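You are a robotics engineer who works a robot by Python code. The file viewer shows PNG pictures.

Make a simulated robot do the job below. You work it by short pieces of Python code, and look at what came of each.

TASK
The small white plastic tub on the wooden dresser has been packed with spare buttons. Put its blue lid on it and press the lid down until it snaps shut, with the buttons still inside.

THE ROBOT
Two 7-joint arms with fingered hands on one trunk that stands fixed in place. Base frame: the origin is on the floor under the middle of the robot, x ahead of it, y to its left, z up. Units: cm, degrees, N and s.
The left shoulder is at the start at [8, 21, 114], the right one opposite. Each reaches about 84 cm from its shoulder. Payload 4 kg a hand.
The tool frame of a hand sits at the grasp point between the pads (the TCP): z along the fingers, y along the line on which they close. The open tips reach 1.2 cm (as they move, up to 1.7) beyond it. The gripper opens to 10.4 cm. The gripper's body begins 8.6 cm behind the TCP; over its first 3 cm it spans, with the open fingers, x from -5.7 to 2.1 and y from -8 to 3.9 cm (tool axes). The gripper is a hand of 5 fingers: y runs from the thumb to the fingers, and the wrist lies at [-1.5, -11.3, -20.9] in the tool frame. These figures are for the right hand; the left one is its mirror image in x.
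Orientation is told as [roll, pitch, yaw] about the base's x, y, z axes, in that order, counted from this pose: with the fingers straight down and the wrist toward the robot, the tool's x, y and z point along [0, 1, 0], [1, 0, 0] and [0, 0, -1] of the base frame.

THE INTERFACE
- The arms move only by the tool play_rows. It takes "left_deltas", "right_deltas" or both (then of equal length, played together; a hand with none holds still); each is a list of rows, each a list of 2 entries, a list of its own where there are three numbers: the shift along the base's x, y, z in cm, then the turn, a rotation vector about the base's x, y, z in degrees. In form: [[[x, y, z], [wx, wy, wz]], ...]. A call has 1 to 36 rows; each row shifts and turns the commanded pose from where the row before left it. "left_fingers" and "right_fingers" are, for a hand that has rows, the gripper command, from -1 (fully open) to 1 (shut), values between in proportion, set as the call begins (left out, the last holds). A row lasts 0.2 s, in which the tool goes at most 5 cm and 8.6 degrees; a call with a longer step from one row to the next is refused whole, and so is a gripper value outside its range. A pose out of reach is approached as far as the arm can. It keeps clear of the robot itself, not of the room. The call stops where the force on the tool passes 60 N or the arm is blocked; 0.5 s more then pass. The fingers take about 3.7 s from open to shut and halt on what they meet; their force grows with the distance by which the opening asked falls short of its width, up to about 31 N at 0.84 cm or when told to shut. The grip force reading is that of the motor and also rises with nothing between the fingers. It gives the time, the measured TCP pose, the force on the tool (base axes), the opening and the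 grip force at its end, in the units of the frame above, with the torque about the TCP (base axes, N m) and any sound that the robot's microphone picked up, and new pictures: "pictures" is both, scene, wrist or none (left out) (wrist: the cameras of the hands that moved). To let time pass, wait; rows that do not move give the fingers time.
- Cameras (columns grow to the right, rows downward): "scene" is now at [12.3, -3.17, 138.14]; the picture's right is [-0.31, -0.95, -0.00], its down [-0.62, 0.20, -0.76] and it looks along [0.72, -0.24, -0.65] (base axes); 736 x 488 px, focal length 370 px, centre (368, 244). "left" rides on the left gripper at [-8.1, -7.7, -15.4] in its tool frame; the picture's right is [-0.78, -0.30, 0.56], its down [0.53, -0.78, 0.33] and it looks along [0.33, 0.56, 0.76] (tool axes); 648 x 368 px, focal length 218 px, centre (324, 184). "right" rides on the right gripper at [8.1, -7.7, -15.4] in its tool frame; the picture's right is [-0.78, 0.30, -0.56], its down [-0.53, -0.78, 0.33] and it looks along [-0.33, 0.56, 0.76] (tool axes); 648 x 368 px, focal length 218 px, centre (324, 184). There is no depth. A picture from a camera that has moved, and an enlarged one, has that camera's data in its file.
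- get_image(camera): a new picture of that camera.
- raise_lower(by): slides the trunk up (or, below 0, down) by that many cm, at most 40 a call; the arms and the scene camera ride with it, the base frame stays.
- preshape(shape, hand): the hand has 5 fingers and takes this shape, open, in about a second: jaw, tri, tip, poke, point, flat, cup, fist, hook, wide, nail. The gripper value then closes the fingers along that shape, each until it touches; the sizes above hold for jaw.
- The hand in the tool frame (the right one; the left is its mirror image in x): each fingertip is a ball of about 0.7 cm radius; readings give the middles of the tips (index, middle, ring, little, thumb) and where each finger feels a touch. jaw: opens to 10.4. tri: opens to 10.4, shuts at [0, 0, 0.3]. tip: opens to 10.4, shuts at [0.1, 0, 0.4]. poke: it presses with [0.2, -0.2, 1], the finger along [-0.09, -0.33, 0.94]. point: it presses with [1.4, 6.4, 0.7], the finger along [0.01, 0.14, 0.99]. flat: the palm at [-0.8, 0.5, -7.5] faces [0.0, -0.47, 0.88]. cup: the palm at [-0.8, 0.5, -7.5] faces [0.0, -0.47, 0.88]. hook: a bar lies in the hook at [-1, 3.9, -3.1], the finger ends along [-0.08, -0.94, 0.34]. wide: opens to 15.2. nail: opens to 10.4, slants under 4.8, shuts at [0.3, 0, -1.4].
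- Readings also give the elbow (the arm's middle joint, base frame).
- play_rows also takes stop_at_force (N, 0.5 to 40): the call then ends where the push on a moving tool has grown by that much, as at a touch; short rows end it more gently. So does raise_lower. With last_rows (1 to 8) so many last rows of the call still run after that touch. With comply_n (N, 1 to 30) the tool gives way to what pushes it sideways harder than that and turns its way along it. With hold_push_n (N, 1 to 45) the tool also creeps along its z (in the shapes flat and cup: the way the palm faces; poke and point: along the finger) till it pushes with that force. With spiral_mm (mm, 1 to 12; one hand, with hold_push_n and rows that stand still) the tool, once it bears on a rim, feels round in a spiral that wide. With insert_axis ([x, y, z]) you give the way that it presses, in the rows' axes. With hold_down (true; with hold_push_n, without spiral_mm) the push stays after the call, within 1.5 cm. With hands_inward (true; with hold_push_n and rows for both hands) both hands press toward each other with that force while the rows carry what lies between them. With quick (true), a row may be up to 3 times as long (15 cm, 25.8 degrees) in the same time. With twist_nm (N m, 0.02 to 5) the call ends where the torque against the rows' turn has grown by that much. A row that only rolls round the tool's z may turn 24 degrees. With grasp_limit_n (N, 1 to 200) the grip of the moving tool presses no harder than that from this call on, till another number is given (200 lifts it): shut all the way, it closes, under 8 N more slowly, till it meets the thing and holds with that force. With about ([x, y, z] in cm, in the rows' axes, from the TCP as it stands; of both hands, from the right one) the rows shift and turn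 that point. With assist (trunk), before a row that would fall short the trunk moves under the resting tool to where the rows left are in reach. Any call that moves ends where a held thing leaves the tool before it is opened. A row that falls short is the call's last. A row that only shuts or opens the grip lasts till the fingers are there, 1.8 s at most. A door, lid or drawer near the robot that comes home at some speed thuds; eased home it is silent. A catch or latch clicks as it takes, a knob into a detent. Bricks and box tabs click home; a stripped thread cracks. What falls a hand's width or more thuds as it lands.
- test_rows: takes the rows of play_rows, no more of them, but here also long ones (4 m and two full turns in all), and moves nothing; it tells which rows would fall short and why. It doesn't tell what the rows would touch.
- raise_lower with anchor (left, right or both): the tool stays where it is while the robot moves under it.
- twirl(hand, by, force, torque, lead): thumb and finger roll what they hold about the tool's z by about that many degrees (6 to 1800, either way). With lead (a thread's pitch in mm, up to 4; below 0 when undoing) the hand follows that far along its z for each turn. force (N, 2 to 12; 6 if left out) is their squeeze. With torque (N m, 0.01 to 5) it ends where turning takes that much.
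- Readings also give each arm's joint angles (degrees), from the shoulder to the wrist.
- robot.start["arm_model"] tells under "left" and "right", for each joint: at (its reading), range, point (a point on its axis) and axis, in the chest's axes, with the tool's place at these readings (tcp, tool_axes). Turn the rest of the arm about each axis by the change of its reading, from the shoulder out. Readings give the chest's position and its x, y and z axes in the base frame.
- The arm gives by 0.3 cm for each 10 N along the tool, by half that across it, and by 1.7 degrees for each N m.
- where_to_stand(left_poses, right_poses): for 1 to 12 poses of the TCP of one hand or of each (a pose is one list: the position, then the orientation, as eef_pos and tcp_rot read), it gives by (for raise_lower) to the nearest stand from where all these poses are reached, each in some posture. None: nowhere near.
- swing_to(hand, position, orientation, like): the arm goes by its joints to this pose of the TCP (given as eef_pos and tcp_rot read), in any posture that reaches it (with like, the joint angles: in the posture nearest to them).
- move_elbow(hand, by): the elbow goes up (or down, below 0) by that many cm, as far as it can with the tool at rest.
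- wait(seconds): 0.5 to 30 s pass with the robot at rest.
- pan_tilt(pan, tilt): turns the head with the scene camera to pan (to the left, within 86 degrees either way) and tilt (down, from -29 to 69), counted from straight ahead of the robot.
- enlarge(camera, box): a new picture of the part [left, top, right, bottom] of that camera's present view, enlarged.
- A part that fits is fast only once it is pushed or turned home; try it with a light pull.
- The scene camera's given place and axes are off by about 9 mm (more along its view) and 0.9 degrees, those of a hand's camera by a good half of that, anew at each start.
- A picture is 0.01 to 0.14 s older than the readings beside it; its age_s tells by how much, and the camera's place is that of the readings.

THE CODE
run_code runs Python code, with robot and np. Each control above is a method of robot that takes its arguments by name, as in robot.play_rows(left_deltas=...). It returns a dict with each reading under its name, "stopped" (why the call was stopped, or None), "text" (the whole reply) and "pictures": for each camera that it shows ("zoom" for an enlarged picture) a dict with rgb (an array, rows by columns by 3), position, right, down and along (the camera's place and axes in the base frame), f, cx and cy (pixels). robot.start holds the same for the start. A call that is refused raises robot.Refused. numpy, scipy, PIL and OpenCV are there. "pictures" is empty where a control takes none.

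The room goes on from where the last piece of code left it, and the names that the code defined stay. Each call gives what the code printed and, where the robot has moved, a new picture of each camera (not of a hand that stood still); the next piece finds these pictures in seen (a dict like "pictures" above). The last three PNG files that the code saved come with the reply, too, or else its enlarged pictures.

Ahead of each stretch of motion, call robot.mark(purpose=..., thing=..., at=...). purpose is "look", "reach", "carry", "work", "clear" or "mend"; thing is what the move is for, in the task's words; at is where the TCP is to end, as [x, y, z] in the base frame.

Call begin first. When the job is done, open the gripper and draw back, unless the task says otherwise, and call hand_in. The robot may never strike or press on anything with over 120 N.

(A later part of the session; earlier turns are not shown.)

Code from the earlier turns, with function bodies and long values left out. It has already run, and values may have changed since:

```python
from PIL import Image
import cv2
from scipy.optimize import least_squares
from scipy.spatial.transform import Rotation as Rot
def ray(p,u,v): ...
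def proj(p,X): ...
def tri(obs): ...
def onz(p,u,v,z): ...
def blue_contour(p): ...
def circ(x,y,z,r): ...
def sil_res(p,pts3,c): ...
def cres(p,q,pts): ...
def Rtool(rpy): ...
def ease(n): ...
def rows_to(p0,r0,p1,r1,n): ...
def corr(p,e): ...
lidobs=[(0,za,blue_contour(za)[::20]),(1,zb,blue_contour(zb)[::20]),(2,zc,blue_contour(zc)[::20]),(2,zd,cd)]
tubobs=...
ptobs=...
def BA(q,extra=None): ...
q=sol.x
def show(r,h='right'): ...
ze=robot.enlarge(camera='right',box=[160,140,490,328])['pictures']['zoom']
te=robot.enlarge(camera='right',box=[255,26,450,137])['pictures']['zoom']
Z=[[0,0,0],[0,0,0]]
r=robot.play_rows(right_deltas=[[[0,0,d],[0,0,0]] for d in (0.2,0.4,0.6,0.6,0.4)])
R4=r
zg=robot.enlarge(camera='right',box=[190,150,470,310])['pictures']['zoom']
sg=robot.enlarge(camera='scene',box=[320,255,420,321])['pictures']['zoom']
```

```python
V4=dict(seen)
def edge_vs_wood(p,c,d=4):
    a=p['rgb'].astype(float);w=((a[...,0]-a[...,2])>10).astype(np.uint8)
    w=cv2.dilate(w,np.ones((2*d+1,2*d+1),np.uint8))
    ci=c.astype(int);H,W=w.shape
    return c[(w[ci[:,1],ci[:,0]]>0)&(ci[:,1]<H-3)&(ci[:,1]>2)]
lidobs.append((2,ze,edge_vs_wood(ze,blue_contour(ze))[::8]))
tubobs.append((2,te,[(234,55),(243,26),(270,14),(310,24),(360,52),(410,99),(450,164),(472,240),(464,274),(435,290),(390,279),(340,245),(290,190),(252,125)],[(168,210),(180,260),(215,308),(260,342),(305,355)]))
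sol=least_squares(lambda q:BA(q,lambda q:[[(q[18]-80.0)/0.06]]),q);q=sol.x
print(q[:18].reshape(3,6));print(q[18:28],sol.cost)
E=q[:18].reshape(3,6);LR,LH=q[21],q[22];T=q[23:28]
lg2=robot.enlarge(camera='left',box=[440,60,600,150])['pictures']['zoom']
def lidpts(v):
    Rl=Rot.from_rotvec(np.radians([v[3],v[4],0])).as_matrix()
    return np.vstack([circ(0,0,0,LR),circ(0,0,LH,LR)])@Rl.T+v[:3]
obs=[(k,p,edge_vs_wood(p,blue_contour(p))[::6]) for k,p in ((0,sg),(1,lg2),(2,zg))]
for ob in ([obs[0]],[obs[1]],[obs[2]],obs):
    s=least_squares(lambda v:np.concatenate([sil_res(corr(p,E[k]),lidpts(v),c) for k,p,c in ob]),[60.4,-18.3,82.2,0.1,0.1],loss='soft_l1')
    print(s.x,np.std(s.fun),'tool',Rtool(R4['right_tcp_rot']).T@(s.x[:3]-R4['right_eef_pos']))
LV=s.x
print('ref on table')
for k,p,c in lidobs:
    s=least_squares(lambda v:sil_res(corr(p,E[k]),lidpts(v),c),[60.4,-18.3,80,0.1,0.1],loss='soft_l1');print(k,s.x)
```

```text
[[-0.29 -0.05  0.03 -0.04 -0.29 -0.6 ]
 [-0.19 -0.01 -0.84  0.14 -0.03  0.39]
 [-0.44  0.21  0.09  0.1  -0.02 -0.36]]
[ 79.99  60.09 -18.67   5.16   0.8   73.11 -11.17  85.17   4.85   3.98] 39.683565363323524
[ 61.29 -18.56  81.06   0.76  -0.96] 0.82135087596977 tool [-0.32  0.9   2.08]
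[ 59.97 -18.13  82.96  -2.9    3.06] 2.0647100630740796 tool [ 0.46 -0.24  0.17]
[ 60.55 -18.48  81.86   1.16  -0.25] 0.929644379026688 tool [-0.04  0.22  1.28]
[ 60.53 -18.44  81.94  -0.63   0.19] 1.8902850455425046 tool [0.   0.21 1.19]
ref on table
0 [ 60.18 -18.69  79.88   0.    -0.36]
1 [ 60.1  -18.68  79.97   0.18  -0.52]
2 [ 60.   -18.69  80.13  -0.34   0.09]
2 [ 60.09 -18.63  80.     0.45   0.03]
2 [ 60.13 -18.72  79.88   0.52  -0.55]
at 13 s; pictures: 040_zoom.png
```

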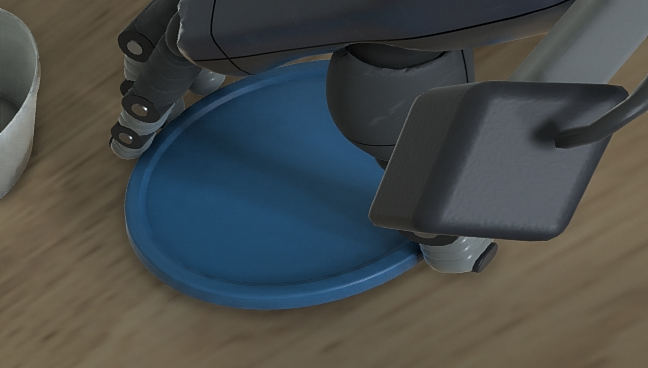

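```python
def bez(pts,n):
    t=np.r_[0,np.cumsum(ease(n))];pts=np.array(pts,float)
    from math import comb
    m=len(pts)-1
    return sum(comb(m,i)*((1-t)**(m-i)*t**i)[:,None]*pts[i] for i in range(m+1))
p0=np.array(R4['right_eef_pos']);p1=np.array([72.92,-11.24,87.3])
path=bez([p0,p0+[0,0,7.5],p1+[-4,-2.3,2.2],p1],16)
print(path)
rows=[[d.tolist(),[0,0,0]] for d in np.diff(path,axis=0)]
r=robot.play_rows(right_deltas=rows)
show(r);R5=r
zh=robot.enlarge(camera='right',box=[170,150,450,310])['pictures']['zoom']
sh=robot.enlarge(camera='scene',box=[270,218,370,284])['pictures']['zoom']
lh=robot.enlarge(camera='left',box=[355,40,500,122])['pictures']['zoom']
```

```text
[[ 60.32 -18.51  83.13]
 [ 60.32 -18.51  83.34]
 [ 60.36 -18.49  83.95]
 [ 60.5  -18.41  84.85]
 [ 60.83 -18.21  85.89]
 [ 61.45 -17.86  86.93]
 [ 62.39 -17.31  87.83]
 [ 63.64 -16.59  88.48]
 [ 65.12 -15.74  88.85]
 [ 66.72 -14.82  88.94]
 [ 68.29 -13.91  88.81]
 [ 69.72 -13.08  88.53]
 [ 70.91 -12.4   88.17]
 [ 71.82 -11.87  87.83]
 [ 72.44 -11.51  87.55]
 [ 72.8  -11.31  87.36]
 [ 72.92 -11.24  87.3 ]]
stopped: None
time: 16.1
right_eef_pos: [72.96, -11.13, 87.35]
right_tcp_rot: [0.4, -0.6, 15.3]
right_contact_force: [0.0, -0.3, -0.3]
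right_wrist_torque: [0.01, 0.01, 0.02]
right_opening: 9.94
right_gripper_force: 7.0
right_shape: wide
right_fingertips: [[0.6, 5.9, 0.39], [-1.2, 5.9, 0.37], [-2.71, 5.37, 0.15], [-4.32, 5.12, -1.59], [0.12, -5.73, 0.27]]
right_touch: [[0.52, 5.37, 0.23], [-1.06, 5.27, 0.39], [-2.53, 4.95, 0.28], -, [0.03, -5.2, 0.13]]
right_joint angles: [12.7, 72.0, -58.3, 42.9, 49.4, -59.0, 8.9]
right_elbow: [35.08, -28.84, 103.89]
right joints allow a turn about the tool's z of: [70.0, -40.0]
at 16 s; pictures: scene, right, 042_zoom.png, 043_zoom.png, 044_zoom.png
```

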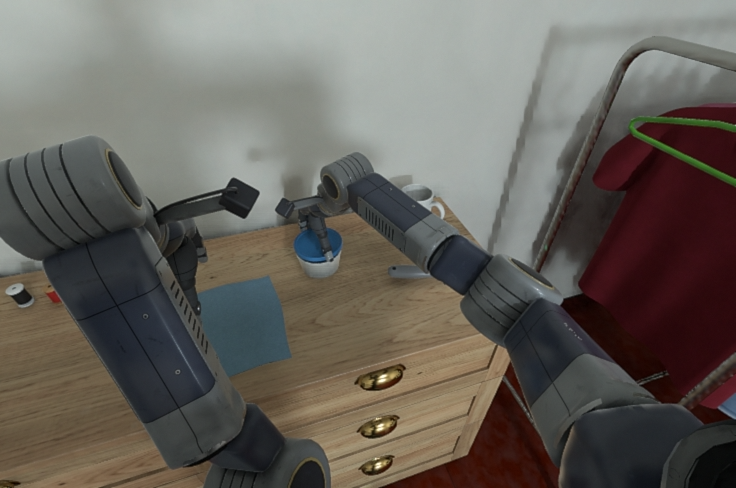

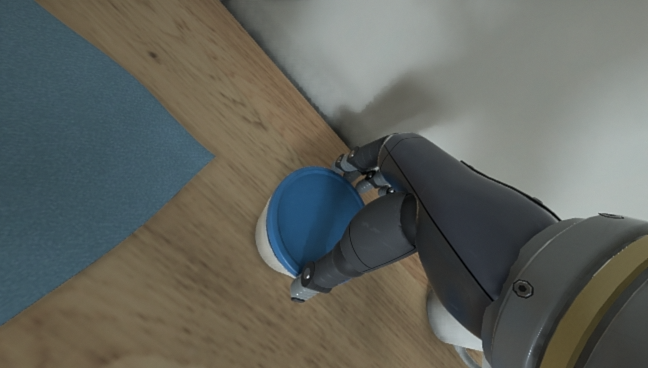

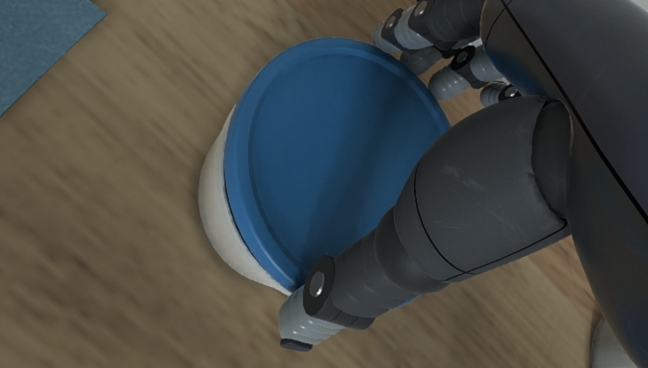

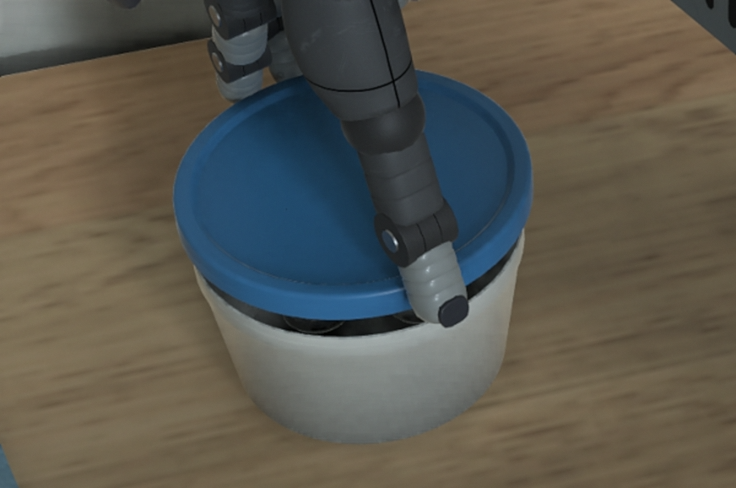

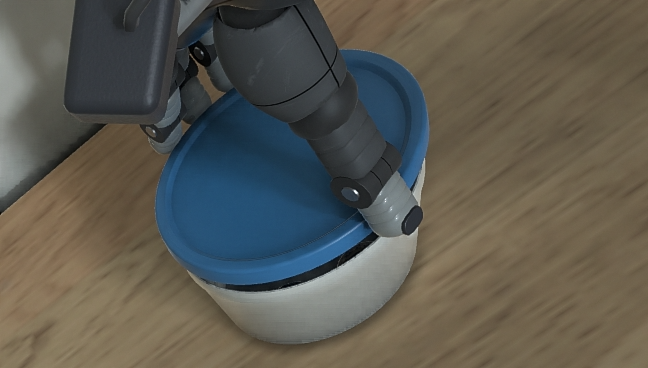

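```python
V5=dict(seen)
cs=blue_contour(sh);cs=cs[((cs[:,0]<400)&(cs[:,1]>112)&~((cs[:,0]>290)&(cs[:,1]<300)))|((cs[:,0]>430)&(cs[:,1]<130))|((cs[:,0]>480))][::6]
cl=blue_contour(lh);cl=cl[((cl[:,0]<300)&(cl[:,1]>160))|((cl[:,1]>243)&(cl[:,0]<370))|((cl[:,0]>355)&(cl[:,1]<85))|((cl[:,0]>412)&(cl[:,1]<175))][::6]
cr=blue_contour(zh);cr=cr[(cr[:,0]<285)|((cr[:,0]<370)&(cr[:,1]<60))|((cr[:,0]>435)&(cr[:,1]<120)&(cr[:,1]>100))][::6]
obs=[(0,sh,cs),(1,lh,cl),(2,zh,cr)]
s=least_squares(lambda v:np.concatenate([sil_res(corr(p,E[k]),lidpts(v),c) for k,p,c in obs]),[73.1,-11.1,86.2,0.1,0.1],loss='soft_l1')
print(s.x,np.std(s.fun),'tool',Rtool(R5['right_tcp_rot']).T@(s.x[:3]-R5['right_eef_pos']),T)
LV=s.x
for k,p,c in obs:
    im=cv2.resize(p['rgb'].copy(),None,fx=2,fy=2,interpolation=cv2.INTER_CUBIC);pc=corr(p,E[k])
    for pts,col in ((lidpts(LV),(255,255,0)),(circ(*T[:4]),(255,0,0)),(circ(T[0],T[1],80,T[4]),(255,0,0))):
        for u,v in proj(pc,pts)[::3]: cv2.circle(im,(int(2*u),int(2*v)),1,col,-1)
    Image.fromarray(im).save(f'ov{k}.png')
```

```text
[ 73.4  -11.23  86.02  -2.05  -1.44] 1.047582048990727 tool [-0.23  0.38  1.33] [ 73.11 -11.17  85.17   4.85   3.98]
at 16 s; pictures: ov0.png, ov1.png, ov2.png
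```

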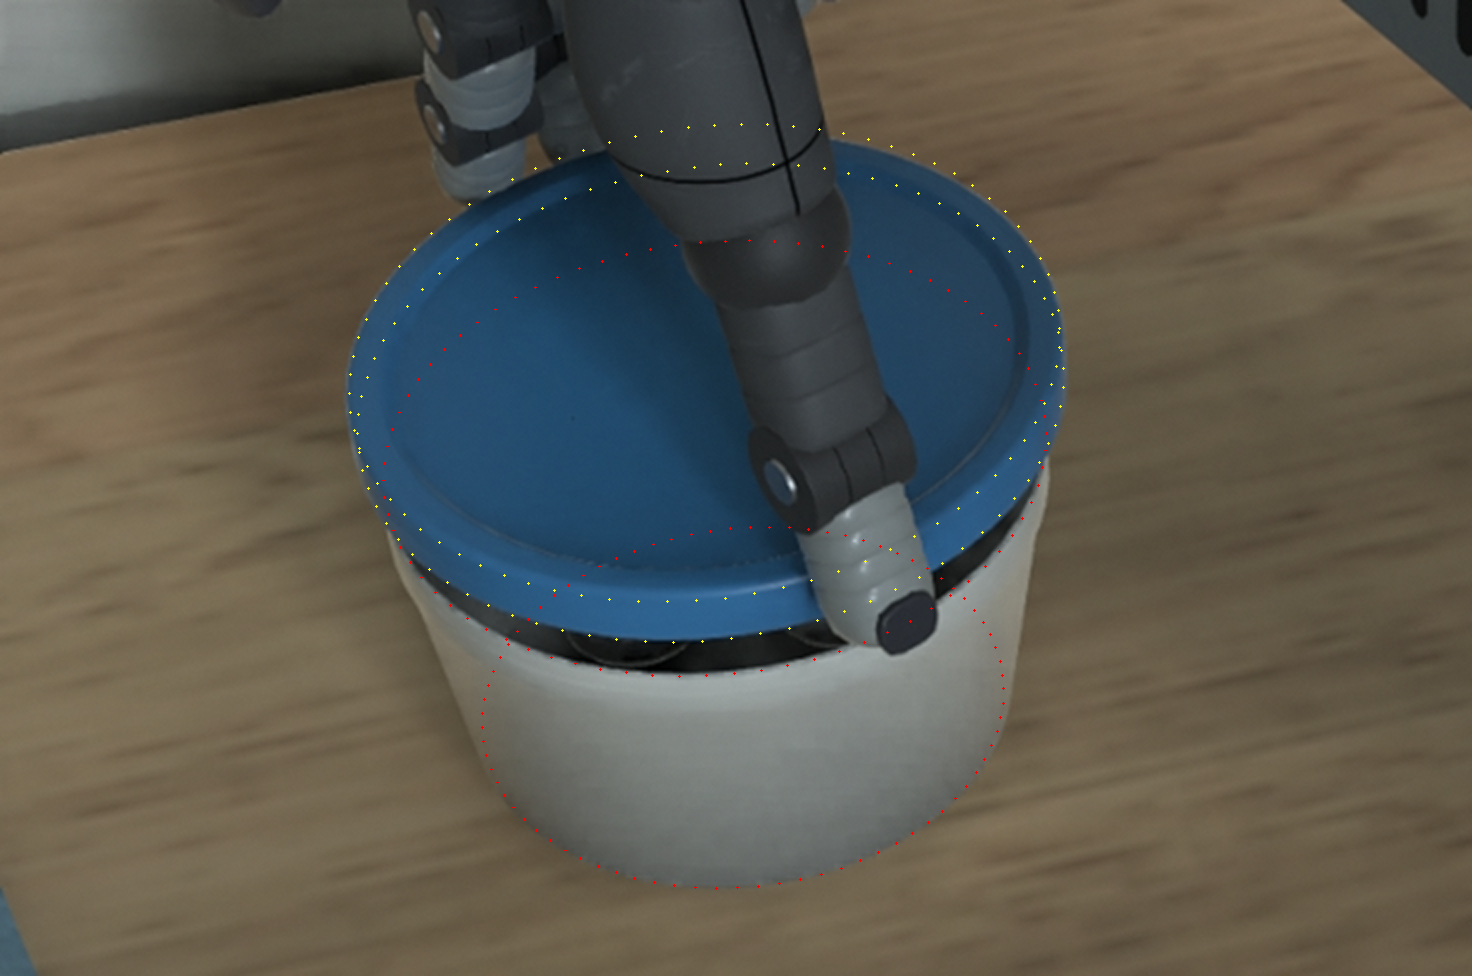

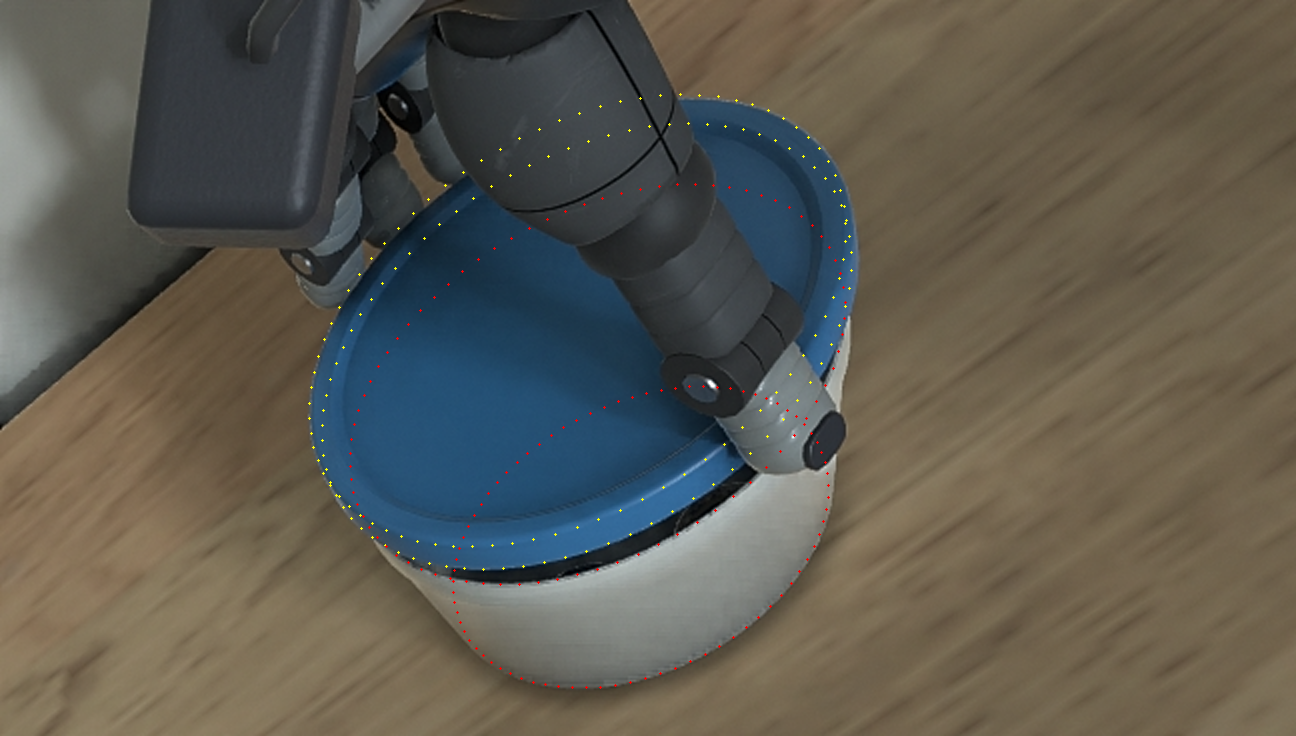

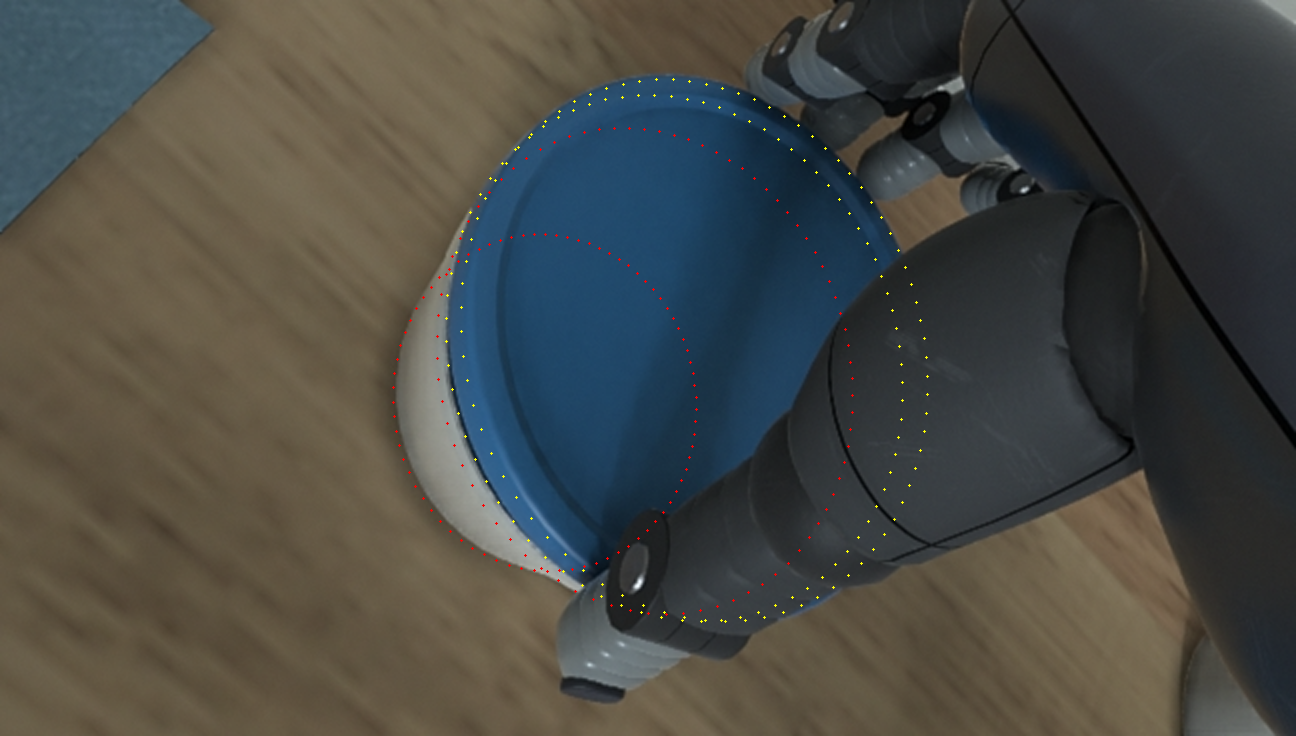

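```python
h2=lambda L:[(u/2,v/2) for u,v in L]
tubobs2=tubobs+[(2,zh,h2([(445,350),(448,390),(460,440),(478,479),(501,511)]),h2([(398,365),(397,410),(410,463),(440,512),(480,546)]))]
ptobs[3].append((2,zh,107,14.5))
def lidp(v,R,H,ch=0.12):
    Rl=Rot.from_rotvec(np.radians([v[3],v[4],0])).as_matrix()
    return np.vstack([circ(0,0,0,R),circ(0,0,H-ch,R),circ(0,0,H,R-ch)])@Rl.T+v[:3]
def BA2(q,wt):
    E=q[:18].reshape(3,6);zt=q[18];L=q[19:23];T=q[23:28];X=q[28:43].reshape(-1,3);v=q[43:48]
    res=[E[0]/np.array([.5,.5,.9,.55,.55,.55]),E[1]/np.array([.3,.3,.45,.33,.33,.33]),E[2]/np.array([.3,.3,.45,.33,.33,.33]),[(zt-80)/.06]]
    for k,p,c in lidobs: res.append(sil_res(corr(p,E[k]),lidp(np.array([L[0],L[1],zt,0,0]),L[2],L[3]),c)/3)
    for k,p,c in obs: res.append(sil_res(corr(p,E[k]),lidp(v,L[2],L[3]),c[::2])/2)
    for k,p,a,b in tubobs2:
        pc=corr(p,E[k]);res+= [cres(pc,T[:4],a)/.06,cres(pc,[T[0],T[1],zt,T[4]],b)/.12]
    for x,ob in zip(X,ptobs):
        for k,p,u,vv in ob: res.append((proj(corr(p,E[k]),x)[0]-[u,vv])/2)
    t=Rtool(R5['right_tcp_rot']).T@(v[:3]-R5['right_eef_pos'])
    res.append(wt*(t-[-0.1,0.1,1.1])/[.25,.08,.15])
    return np.concatenate(res)
for wt in (0,1):
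    s=least_squares(BA2,np.r_[q[:43],LV],args=(wt,),loss='soft_l1');qq=s.x
    print(qq[:18].reshape(3,6));print(qq[18:28],qq[43:],s.cost,Rtool(R5['right_tcp_rot']).T@(qq[43:46]-R5['right_eef_pos']))
```

```text
[[-0.04 -0.13 -0.3  -0.03 -0.12 -0.45]
 [-0.09 -0.28 -1.23  0.14 -0.01  0.72]
 [-0.23  0.56  0.03  0.05  0.14 -0.16]]
[ 79.99  60.   -19.1    5.18   0.92  73.15 -11.63  85.17   4.88   4.02] [ 73.23 -11.66  86.16  -1.29  -0.98] 46.13162298793807 [-0.59  0.11  1.19]
[[-0.11 -0.12 -0.34 -0.06 -0.16 -0.45]
 [-0.17 -0.21 -1.23  0.09 -0.04  0.72]
 [-0.34  0.47 -0.04  0.02  0.12 -0.19]]
[ 80.    59.95 -18.96   5.18   0.91  73.1  -11.48  85.18   4.87   4.02] [ 73.18 -11.52  86.17  -1.38  -1.03] 47.213037253737255 [-0.44  0.1   1.18]
at 16 s; pictures: none, as the robot has not moved
```

```python
q=qq[:43];E=q[:18].reshape(3,6);LR,LH=q[21],q[22];T=q[23:28]
rows=[[[-0.04,0.0,-0.2],[0.3,0.25,0]]]*3+[[[0,0,-0.1],[0,0,0]]]*13
r=robot.play_rows(right_deltas=rows,stop_at_force=3)
show(r);R6=r
zi=robot.enlarge(camera='right',box=[170,150,450,310])['pictures']['zoom']
si=robot.enlarge(camera='scene',box=[270,218,370,284])['pictures']['zoom']
li=robot.enlarge(camera='left',box=[355,40,500,122])['pictures']['zoom']
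```

```text
stopped: stopped in row 11 (right hand): the force on the tool changed by as much as was asked; the commanded pose now lies on the row's line, as far along as the tool got
time: 18.8
right_eef_pos: [72.91, -11.26, 86.32]
right_tcp_rot: [1.5, -0.4, 15.2]
right_contact_force: [-0.7, 0.3, 1.5]
right_wrist_torque: [0.01, -0.03, -0.01]
right_opening: 9.94
right_gripper_force: 7.2
right_shape: wide
right_fingertips: [[0.56, 5.86, 0.34], [-1.15, 5.79, 0.37], [-2.66, 5.46, 0.02], [-4.32, 5.12, -1.59], [-0.01, -5.77, 0.21]]
right_touch: [[0.57, 5.31, 0.22], [-1.1, 5.32, 0.47], [-2.5, 4.82, 0.24], -, [0.04, -5.04, 0.09]]
right_joint angles: [12.6, 71.1, -57.6, 41.6, 50.0, -57.9, 7.7]
right_elbow: [34.76, -28.3, 103.11]
right joints allow a turn about the tool's z of: [70.0, -40.0]
stopped in row 11 (right hand): the force on the tool changed by as much as was asked; the commanded pose now lies on the row's line, as far along as the tool got
at 19 s; pictures: scene, right, 047_zoom.png, 048_zoom.png, 049_zoom.png
```

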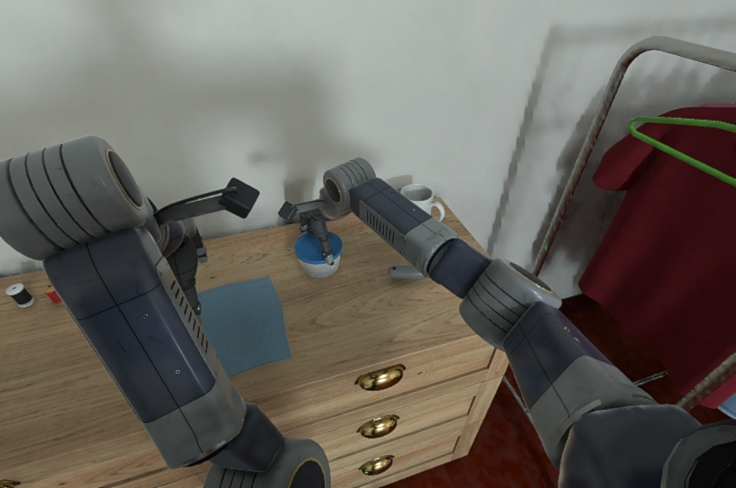

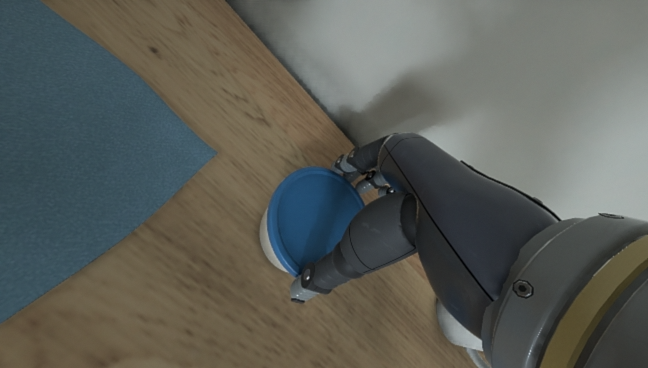

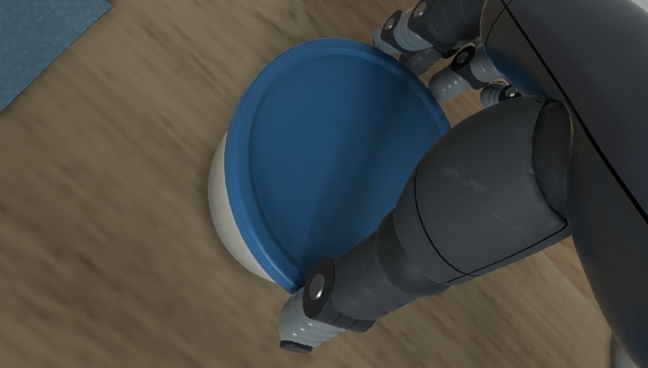

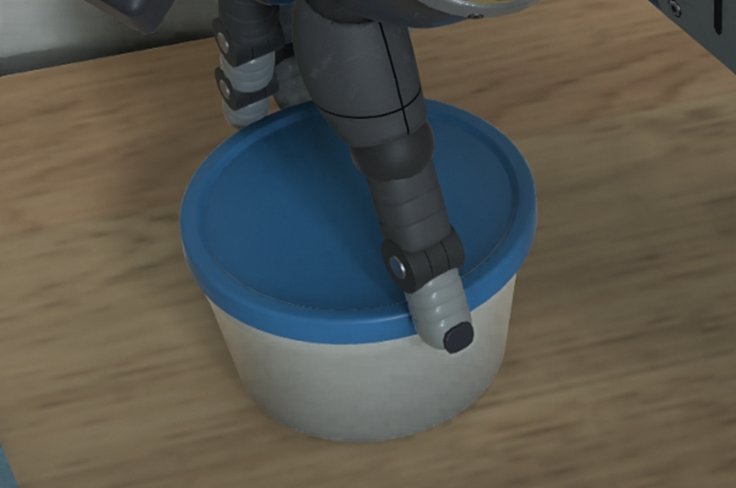

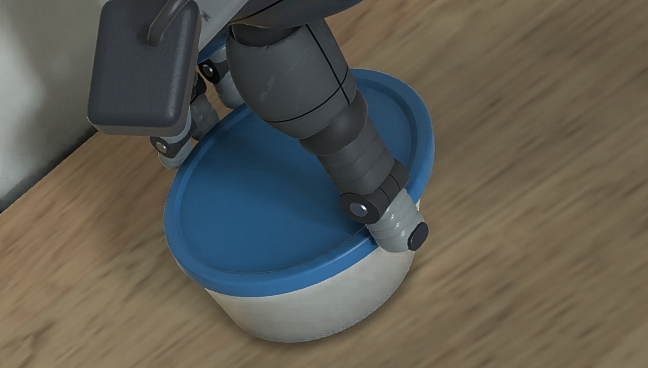

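```python
def fitlid(views,v0,thr=4):
    v=np.array(v0,float)
    C=[(corr(p,E[k]),blue_contour(p)[::3]) for k,p in views]
    for t in (12,6,thr,2.5):
        sel=[(p,c[np.abs(sil_res(p,lidp(v,LR,LH),c))<t]) for p,c in C]
        s=least_squares(lambda v:np.concatenate([sil_res(p,lidp(v,LR,LH),c) for p,c in sel]),v,loss='soft_l1');v=s.x
    return v,np.std(s.fun).round(2),[len(c) for p,c in sel]
print(T)
print('hover',fitlid([(0,sh),(1,lh),(2,zh)],qq[43:]),fitlid([(0,sh),(1,lh)],qq[43:]))
print('now',fitlid([(0,si),(1,li),(2,zi)],[73.1,-11.6,85.15,0.1,0.1]),fitlid([(0,si),(1,li)],[73.1,-11.6,85.15,0.1,0.1]))
def overlay(views,v):
  for k,p in views:
    im=cv2.resize(p['rgb'].copy(),None,fx=2,fy=2,interpolation=cv2.INTER_CUBIC);pc=corr(p,E[k])
    for pts,col in ((lidp(np.array(v),LR,LH),(255,255,0)),(circ(*T[:4]),(255,0,0)),(circ(T[0],T[1],80,T[4]),(255,0,0))):
        for u,vv in proj(pc,pts)[::3]: cv2.circle(im,(int(2*u),int(2*vv)),1,col,-1)
    Image.fromarray(im).save(f'ov{k}.png')
overlay([(0,si),(1,li),(2,zi)],[T[0],T[1],85.15,0,0])
```

```text
[ 73.1  -11.48  85.18   4.87   4.02]
hover (array([ 73.21, -11.51,  86.11,  -1.05,  -0.66]), np.float64(0.84), [150, 128, 149]) (array([ 73.13, -11.5 ,  86.15,  -0.7 ,  -0.32]), np.float64(0.7), [153, 128])
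now (array([ 72.83, -11.49,  85.36,   0.81,   0.63]), np.float64(1.24), [144, 119, 135]) (array([ 73.17, -11.57,  85.08,   0.31,  -0.03]), np.float64(0.69), [152, 126])
at 19 s; pictures: ov0.png, ov1.png, ov2.png
```

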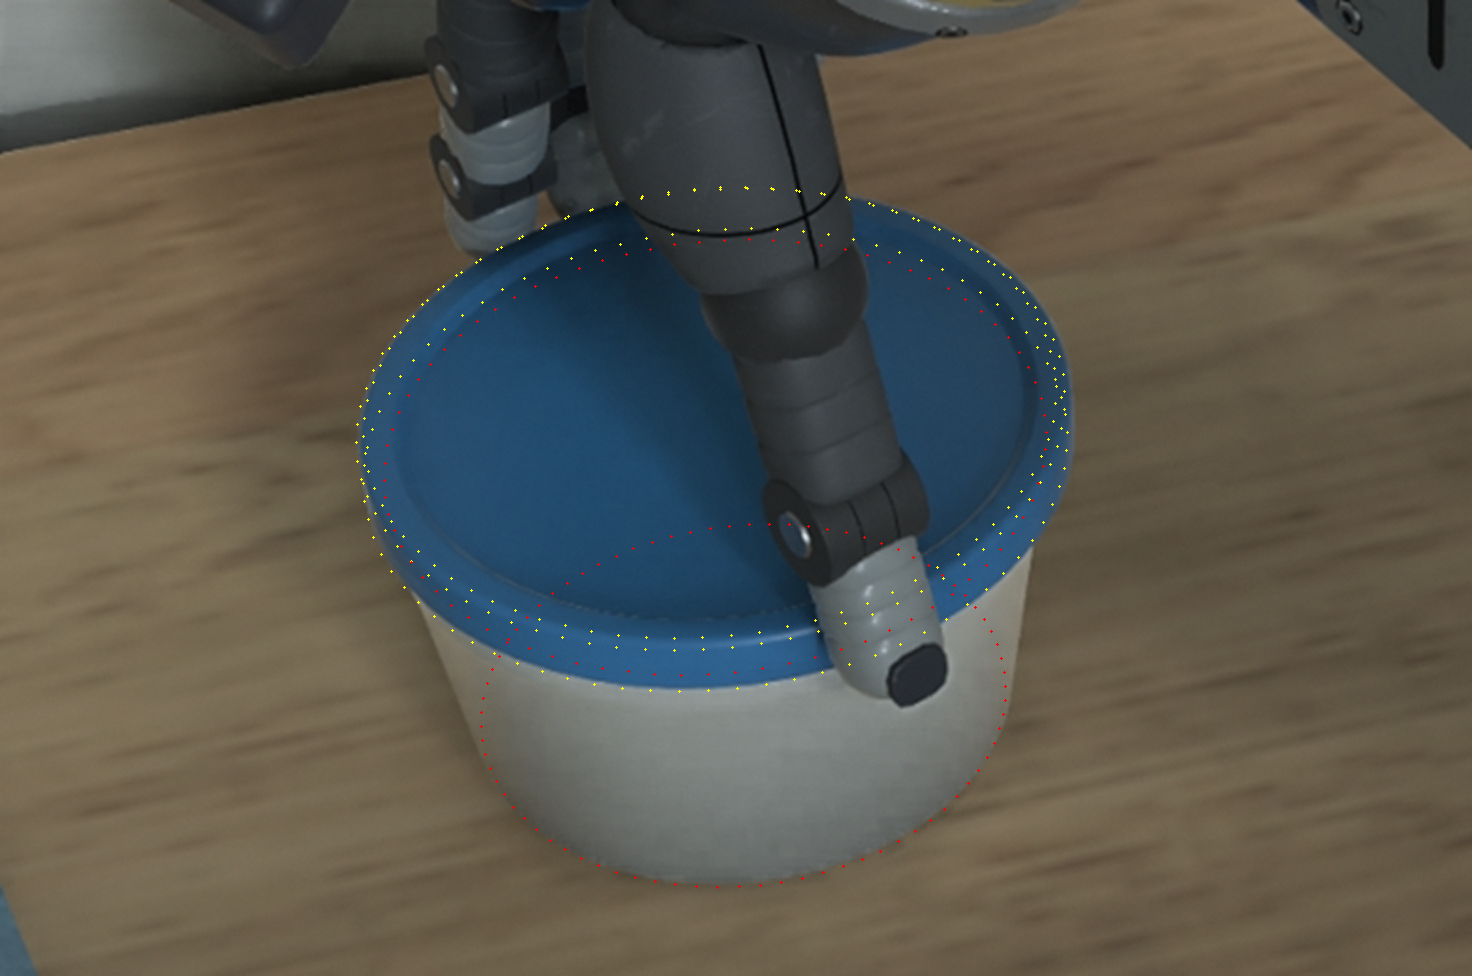

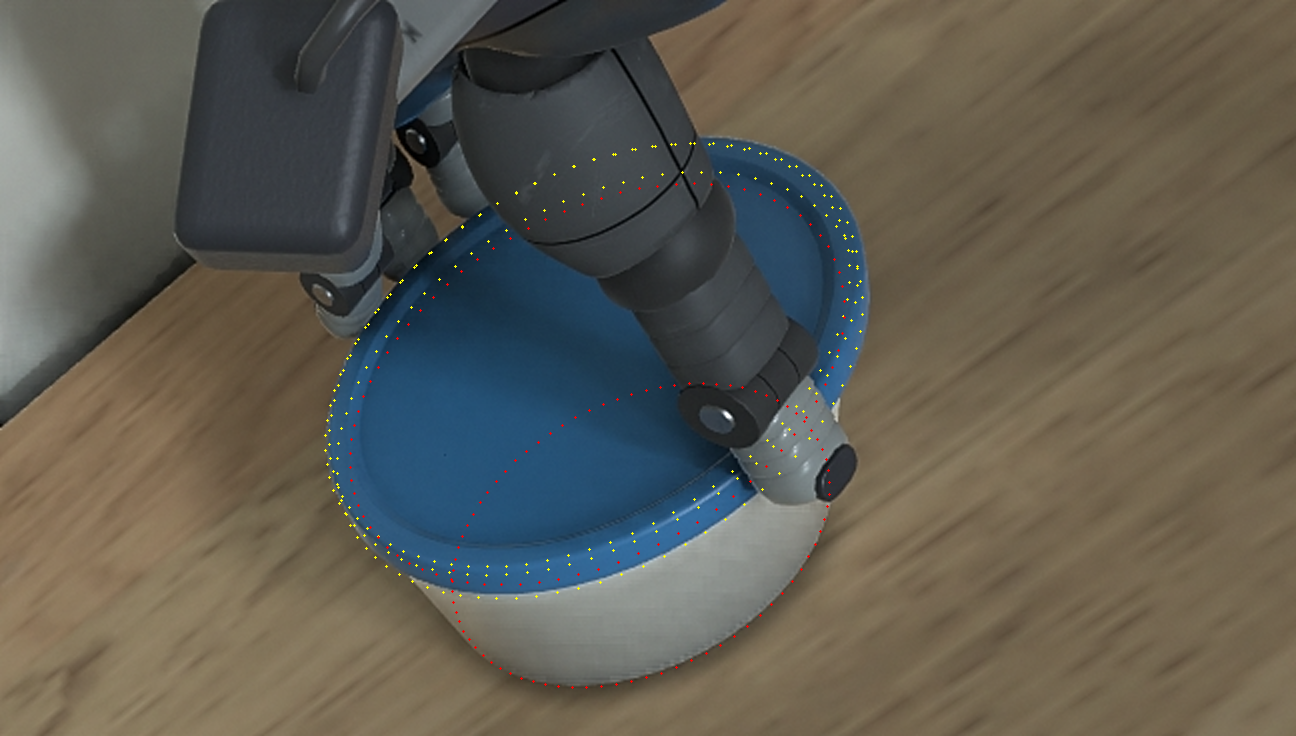

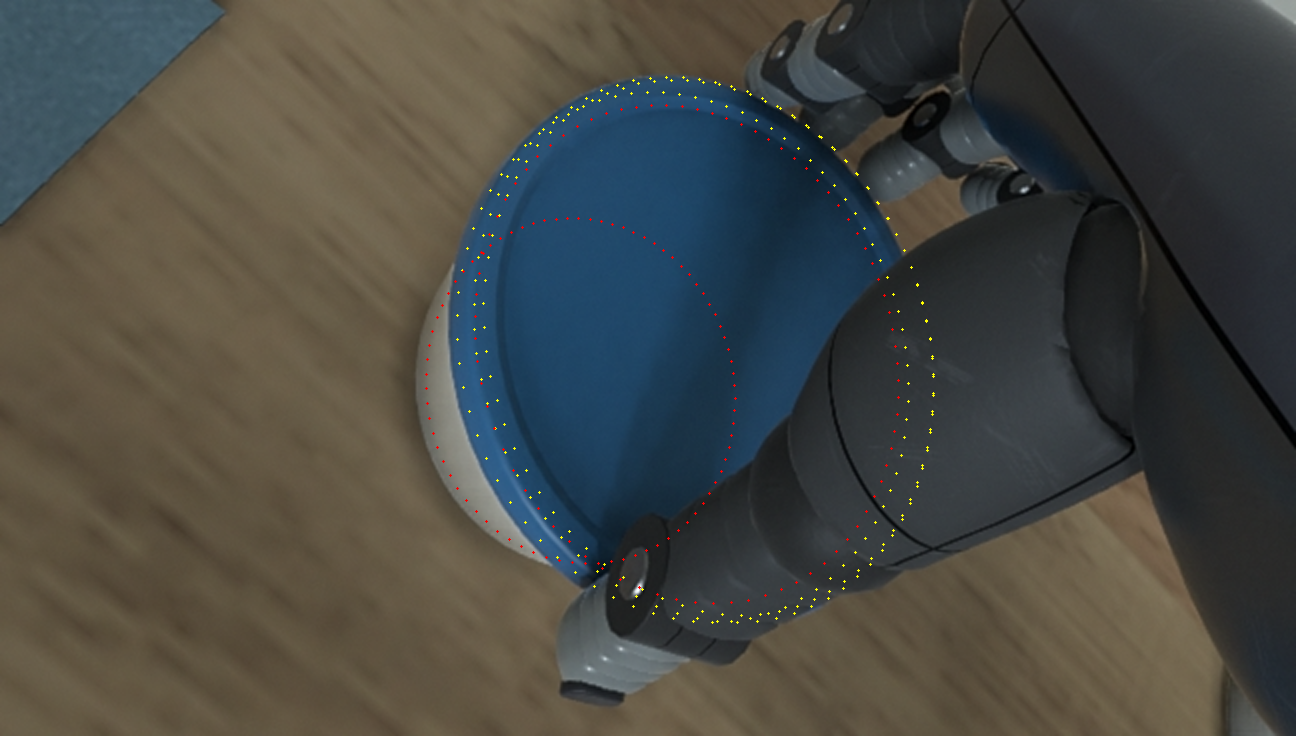

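```python
rows=[[[-0.035,0.05,0],[0,0,0]]]*2+[Z]*4
r=robot.play_rows(right_deltas=rows,hold_push_n=4)
show(r);R7=r
def look():
    a=robot.enlarge(camera='right',box=[170,150,450,310])['pictures']['zoom']
    b=robot.enlarge(camera='scene',box=[270,218,370,284])['pictures']['zoom']
    c=robot.enlarge(camera='left',box=[355,40,500,122])['pictures']['zoom']
    return a,b,c
zj,sj,lj=look()
print(T,fitlid([(0,sj),(1,lj)],[73.1,-11.5,85.0,0.1,0.1]))
```

```text
stopped: None
time: 20.2
right_eef_pos: [72.74, -11.26, 86.15]
right_tcp_rot: [1.4, -0.8, 15.3]
right_contact_force: [0.9, -0.6, 3.9]
right_mean force: [0.44, 0.11, 3.35]
right_wrist_torque: [0.01, -0.15, -0.02]
right_opening: 9.92
right_gripper_force: 6.9
right_shape: wide
right_fingertips: [[0.56, 5.86, 0.34], [-1.15, 5.79, 0.37], [-2.81, 5.43, 0.0], [-4.32, 5.12, -1.59], [-0.1, -5.74, 0.13]]
right_touch: [[0.46, 5.37, 0.2], [-1.11, 5.26, 0.41], [-2.56, 4.91, 0.14], -, [-0.15, -5.13, 0.04]]
right_joint angles: [12.9, 70.7, -57.8, 42.5, 49.6, -57.8, 8.2]
right_elbow: [34.85, -29.01, 103.18]
right joints allow a turn about the tool's z of: [70.0, -40.0]
[ 73.1  -11.48  85.18   4.87   4.02] (array([ 72.57, -11.55,  85.49,   0.39,   0.  ]), np.float64(0.88), [153, 121])
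at 20 s; pictures: scene, 052_zoom.png, 053_zoom.png, 054_zoom.png
```

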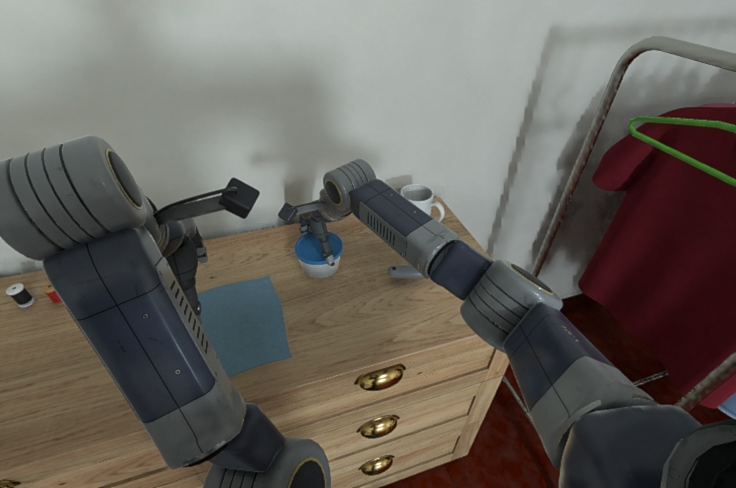

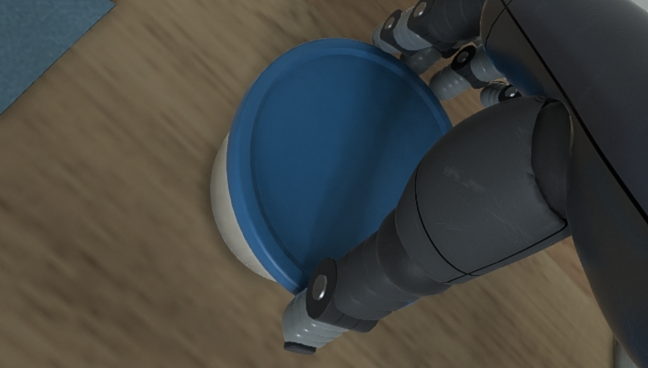

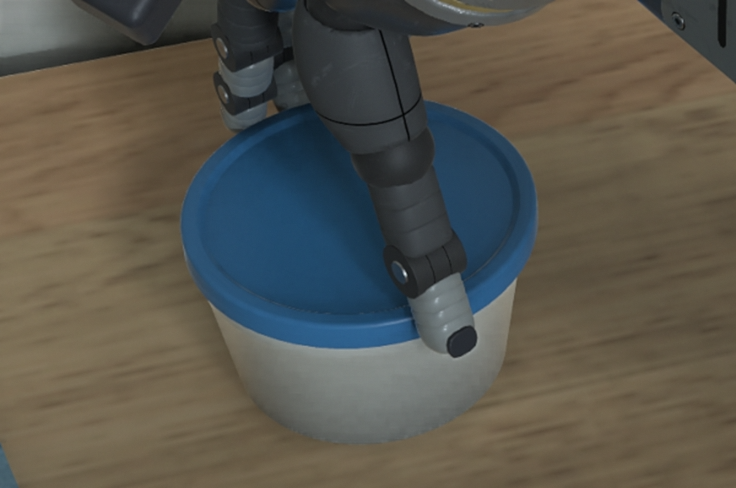

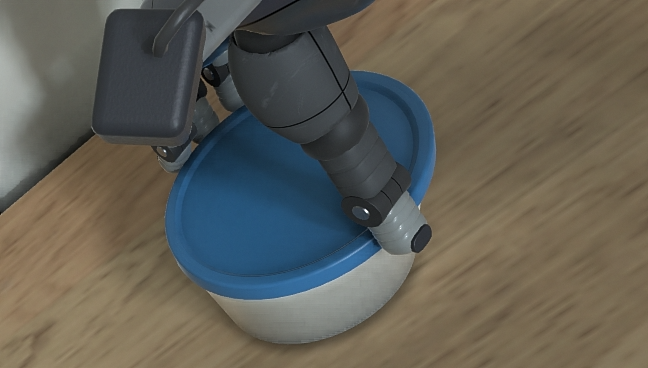

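```python
def shift(a,b,box):
    x0,y0,x1,y1=box
    A=cv2.GaussianBlur(a['rgb'].astype(np.float32)[...,0],(0,0),1.2);B=cv2.GaussianBlur(b['rgb'].astype(np.float32)[...,0],(0,0),1.2)
    W=np.array([[1,0,x0],[0,1,y0]],np.float32)
    cc,W=cv2.findTransformECC(A[y0:y1,x0:x1],B,W,cv2.MOTION_TRANSLATION,(3,200,1e-6))
    return W[:,2]-[x0,y0]
def fixed(ref,p,box):
    d=shift(ref,p,box);o=dict(ref);o['rgb']=p['rgb'];o['cx']=ref['cx']+d[0];o['cy']=ref['cy']+d[1];return o
bs=(2,30,160,486);bl=(470,20,640,360)
for a,b in ((si,li),(sj,lj)):
    print('bg',shift(sh,a,bs),shift(sh,a,(550,150,730,480)),shift(lh,b,bl),'tub',shift(sh,a,(225,370,520,455)),shift(lh,b,(220,310,400,355)))
    fs,fl=fixed(sh,a,bs),fixed(lh,b,bl)
    print(fitlid([(0,fs),(1,fl)],[73.1,-11.5,85.1,0.1,0.1]))
print('lid',shift(si,sj,(170,130,300,290)),shift(si,sj,(465,100,550,260)),shift(si,sj,(230,290,400,355)))
```

```text
bg [ 1.39 -0.01] [-0.8   0.31] [-0.13 -0.39] tub [0.53 0.14] [-0.18 -1.15]
(array([ 73.07, -11.54,  85.18,   0.3 ,   0.11]), np.float64(0.72), [152, 123])
bg [1.21 0.42] [-1.4   0.59] [-0.71  0.32] tub [0.19 0.24] [ 0.42 -0.13]
(array([ 72.91, -11.54,  85.22,   0.37,  -0.31]), np.float64(0.81), [153, 122])
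lid [0.54 1.95] [0.76 2.57] [2.04 4.32]
at 20 s; pictures: none, as the robot has not moved
```

```python
rows=[[[0.065,0.025,0],[0,0,0]]]*3+[Z]*4
r=robot.play_rows(right_deltas=rows,hold_push_n=3)
show(r);R8=r
zk,sk,lk=look()
a,b=sk,lk
print('bg',shift(sh,a,bs),shift(sh,a,(550,150,730,480)),shift(lh,b,bl),'tub',shift(sh,a,(225,370,520,455)),shift(lh,b,(220,310,400,355)))
fs,fl=fixed(sh,a,bs),fixed(lh,b,bl)
print(fitlid([(0,fs),(1,fl)],[73.1,-11.5,85.1,0.1,0.1]))
print('lid',shift(sj,sk,(170,130,300,290)),shift(sj,sk,(465,100,550,260)),shift(sj,sk,(230,290,400,355)))
```

```text
stopped: None
time: 21.8
right_eef_pos: [73.02, -11.06, 86.25]
right_tcp_rot: [1.4, -0.6, 15.4]
right_contact_force: [-0.1, -1.2, 2.8]
right_mean force: [-0.45, -0.54, 3.13]
right_wrist_torque: [0.04, -0.08, -0.02]
right_opening: 9.88
right_gripper_force: 7.1
right_shape: wide
right_fingertips: [[0.56, 5.86, 0.34], [-1.15, 5.79, 0.37], [-2.69, 5.4, 0.16], [-4.32, 5.12, -1.59], [-0.06, -5.82, 0.24]]
right_touch: [[0.57, 5.26, 0.22], [-1.11, 5.3, 0.42], [-2.39, 4.91, 0.06], -, [0.02, -5.08, 0.05]]
right_joint angles: [12.3, 71.1, -57.5, 41.4, 49.8, -57.7, 7.8]
right_elbow: [35.14, -28.61, 103.51]
right joints allow a turn about the tool's z of: [60.0, -40.0]
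bg [0.71 0.33] [-1.6   0.51] [-0.61  0.49] tub [0.11 1.27] [-1.45 -0.52]
(array([ 73.09, -11.44,  85.22,   0.34,  -0.14]), np.float64(0.75), [151, 124])
lid [-5.13 -2.35] [-5.17 -2.45] [-5.73 -3.95]
at 22 s; pictures: scene, 057_zoom.png, 058_zoom.png, 059_zoom.png
```

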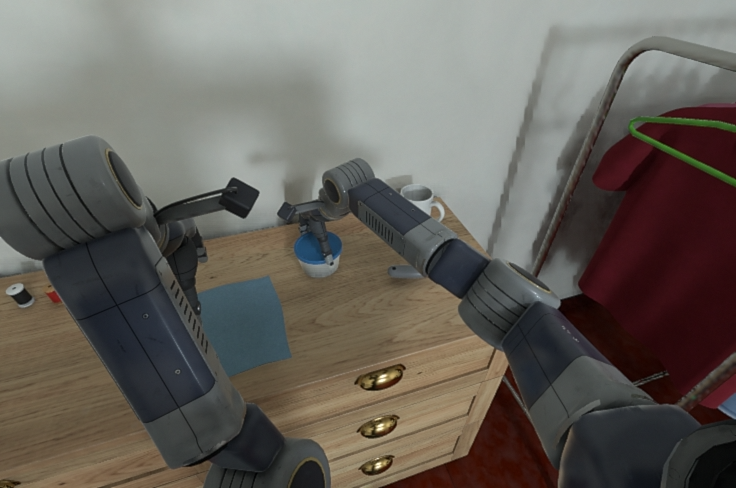

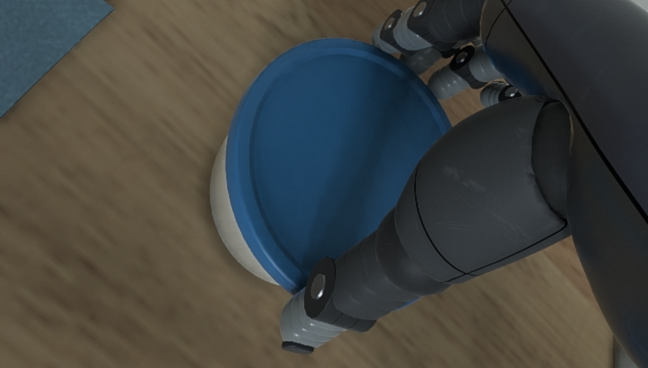

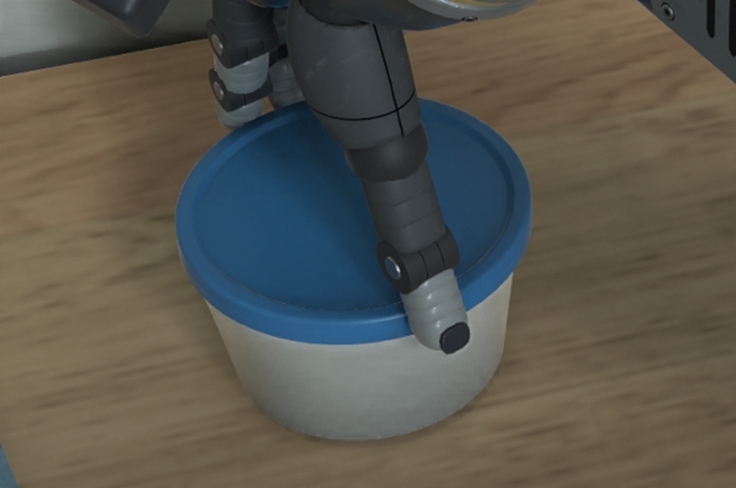

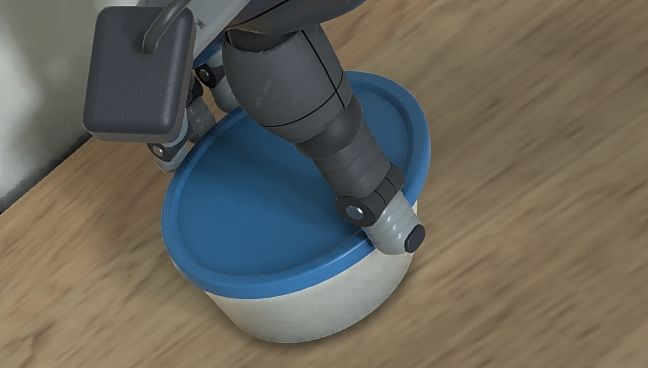

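```python
robot.mark(purpose='clear',thing='blue lid',at=[72.9,-11.2,89.0])
r=robot.play_rows(right_deltas=[[[0,0,0.08],[0,0,0]],Z,Z]+[[[0,0,d],[0,0,0]] for d in (0.3,0.7,0.9,0.6,0.25)],right_fingers=-0.6,grasp_limit_n=15)
show(r);R9=r
zk,sk,lk=look()
a,b=sk,lk
fs,fl=fixed(sh,a,bs),fixed(lh,b,bl)
print(fitlid([(0,fs),(1,fl)],[73.1,-11.5,85.1,0.1,0.1]))
```

```text
stopped: None
time: 24.9
right_eef_pos: [73.02, -11.1, 88.77]
right_tcp_rot: [1.5, -0.4, 15.3]
right_contact_force: [0.7, -0.3, 0.0]
right_wrist_torque: [0.01, 0.03, -0.04]
right_opening: 12.16
right_gripper_force: 0.0
right_shape: wide
right_fingertips: [[0.6, 6.59, -0.16], [-1.11, 6.74, -0.12], [-2.68, 6.8, -0.44], [-4.36, 6.59, -2.48], [0.04, -6.82, -0.39]]
right_joint angles: [12.5, 73.3, -56.5, 42.8, 50.1, -61.2, 8.3]
right_elbow: [35.44, -28.96, 104.54]
right joints allow a turn about the tool's z of: [70.0, -40.0]
(array([ 73.05, -11.47,  84.93,   3.07,  -3.34]), np.float64(0.64), [271, 156])
at 25 s; pictures: scene, right, 062_zoom.png, 063_zoom.png, 064_zoom.png
```

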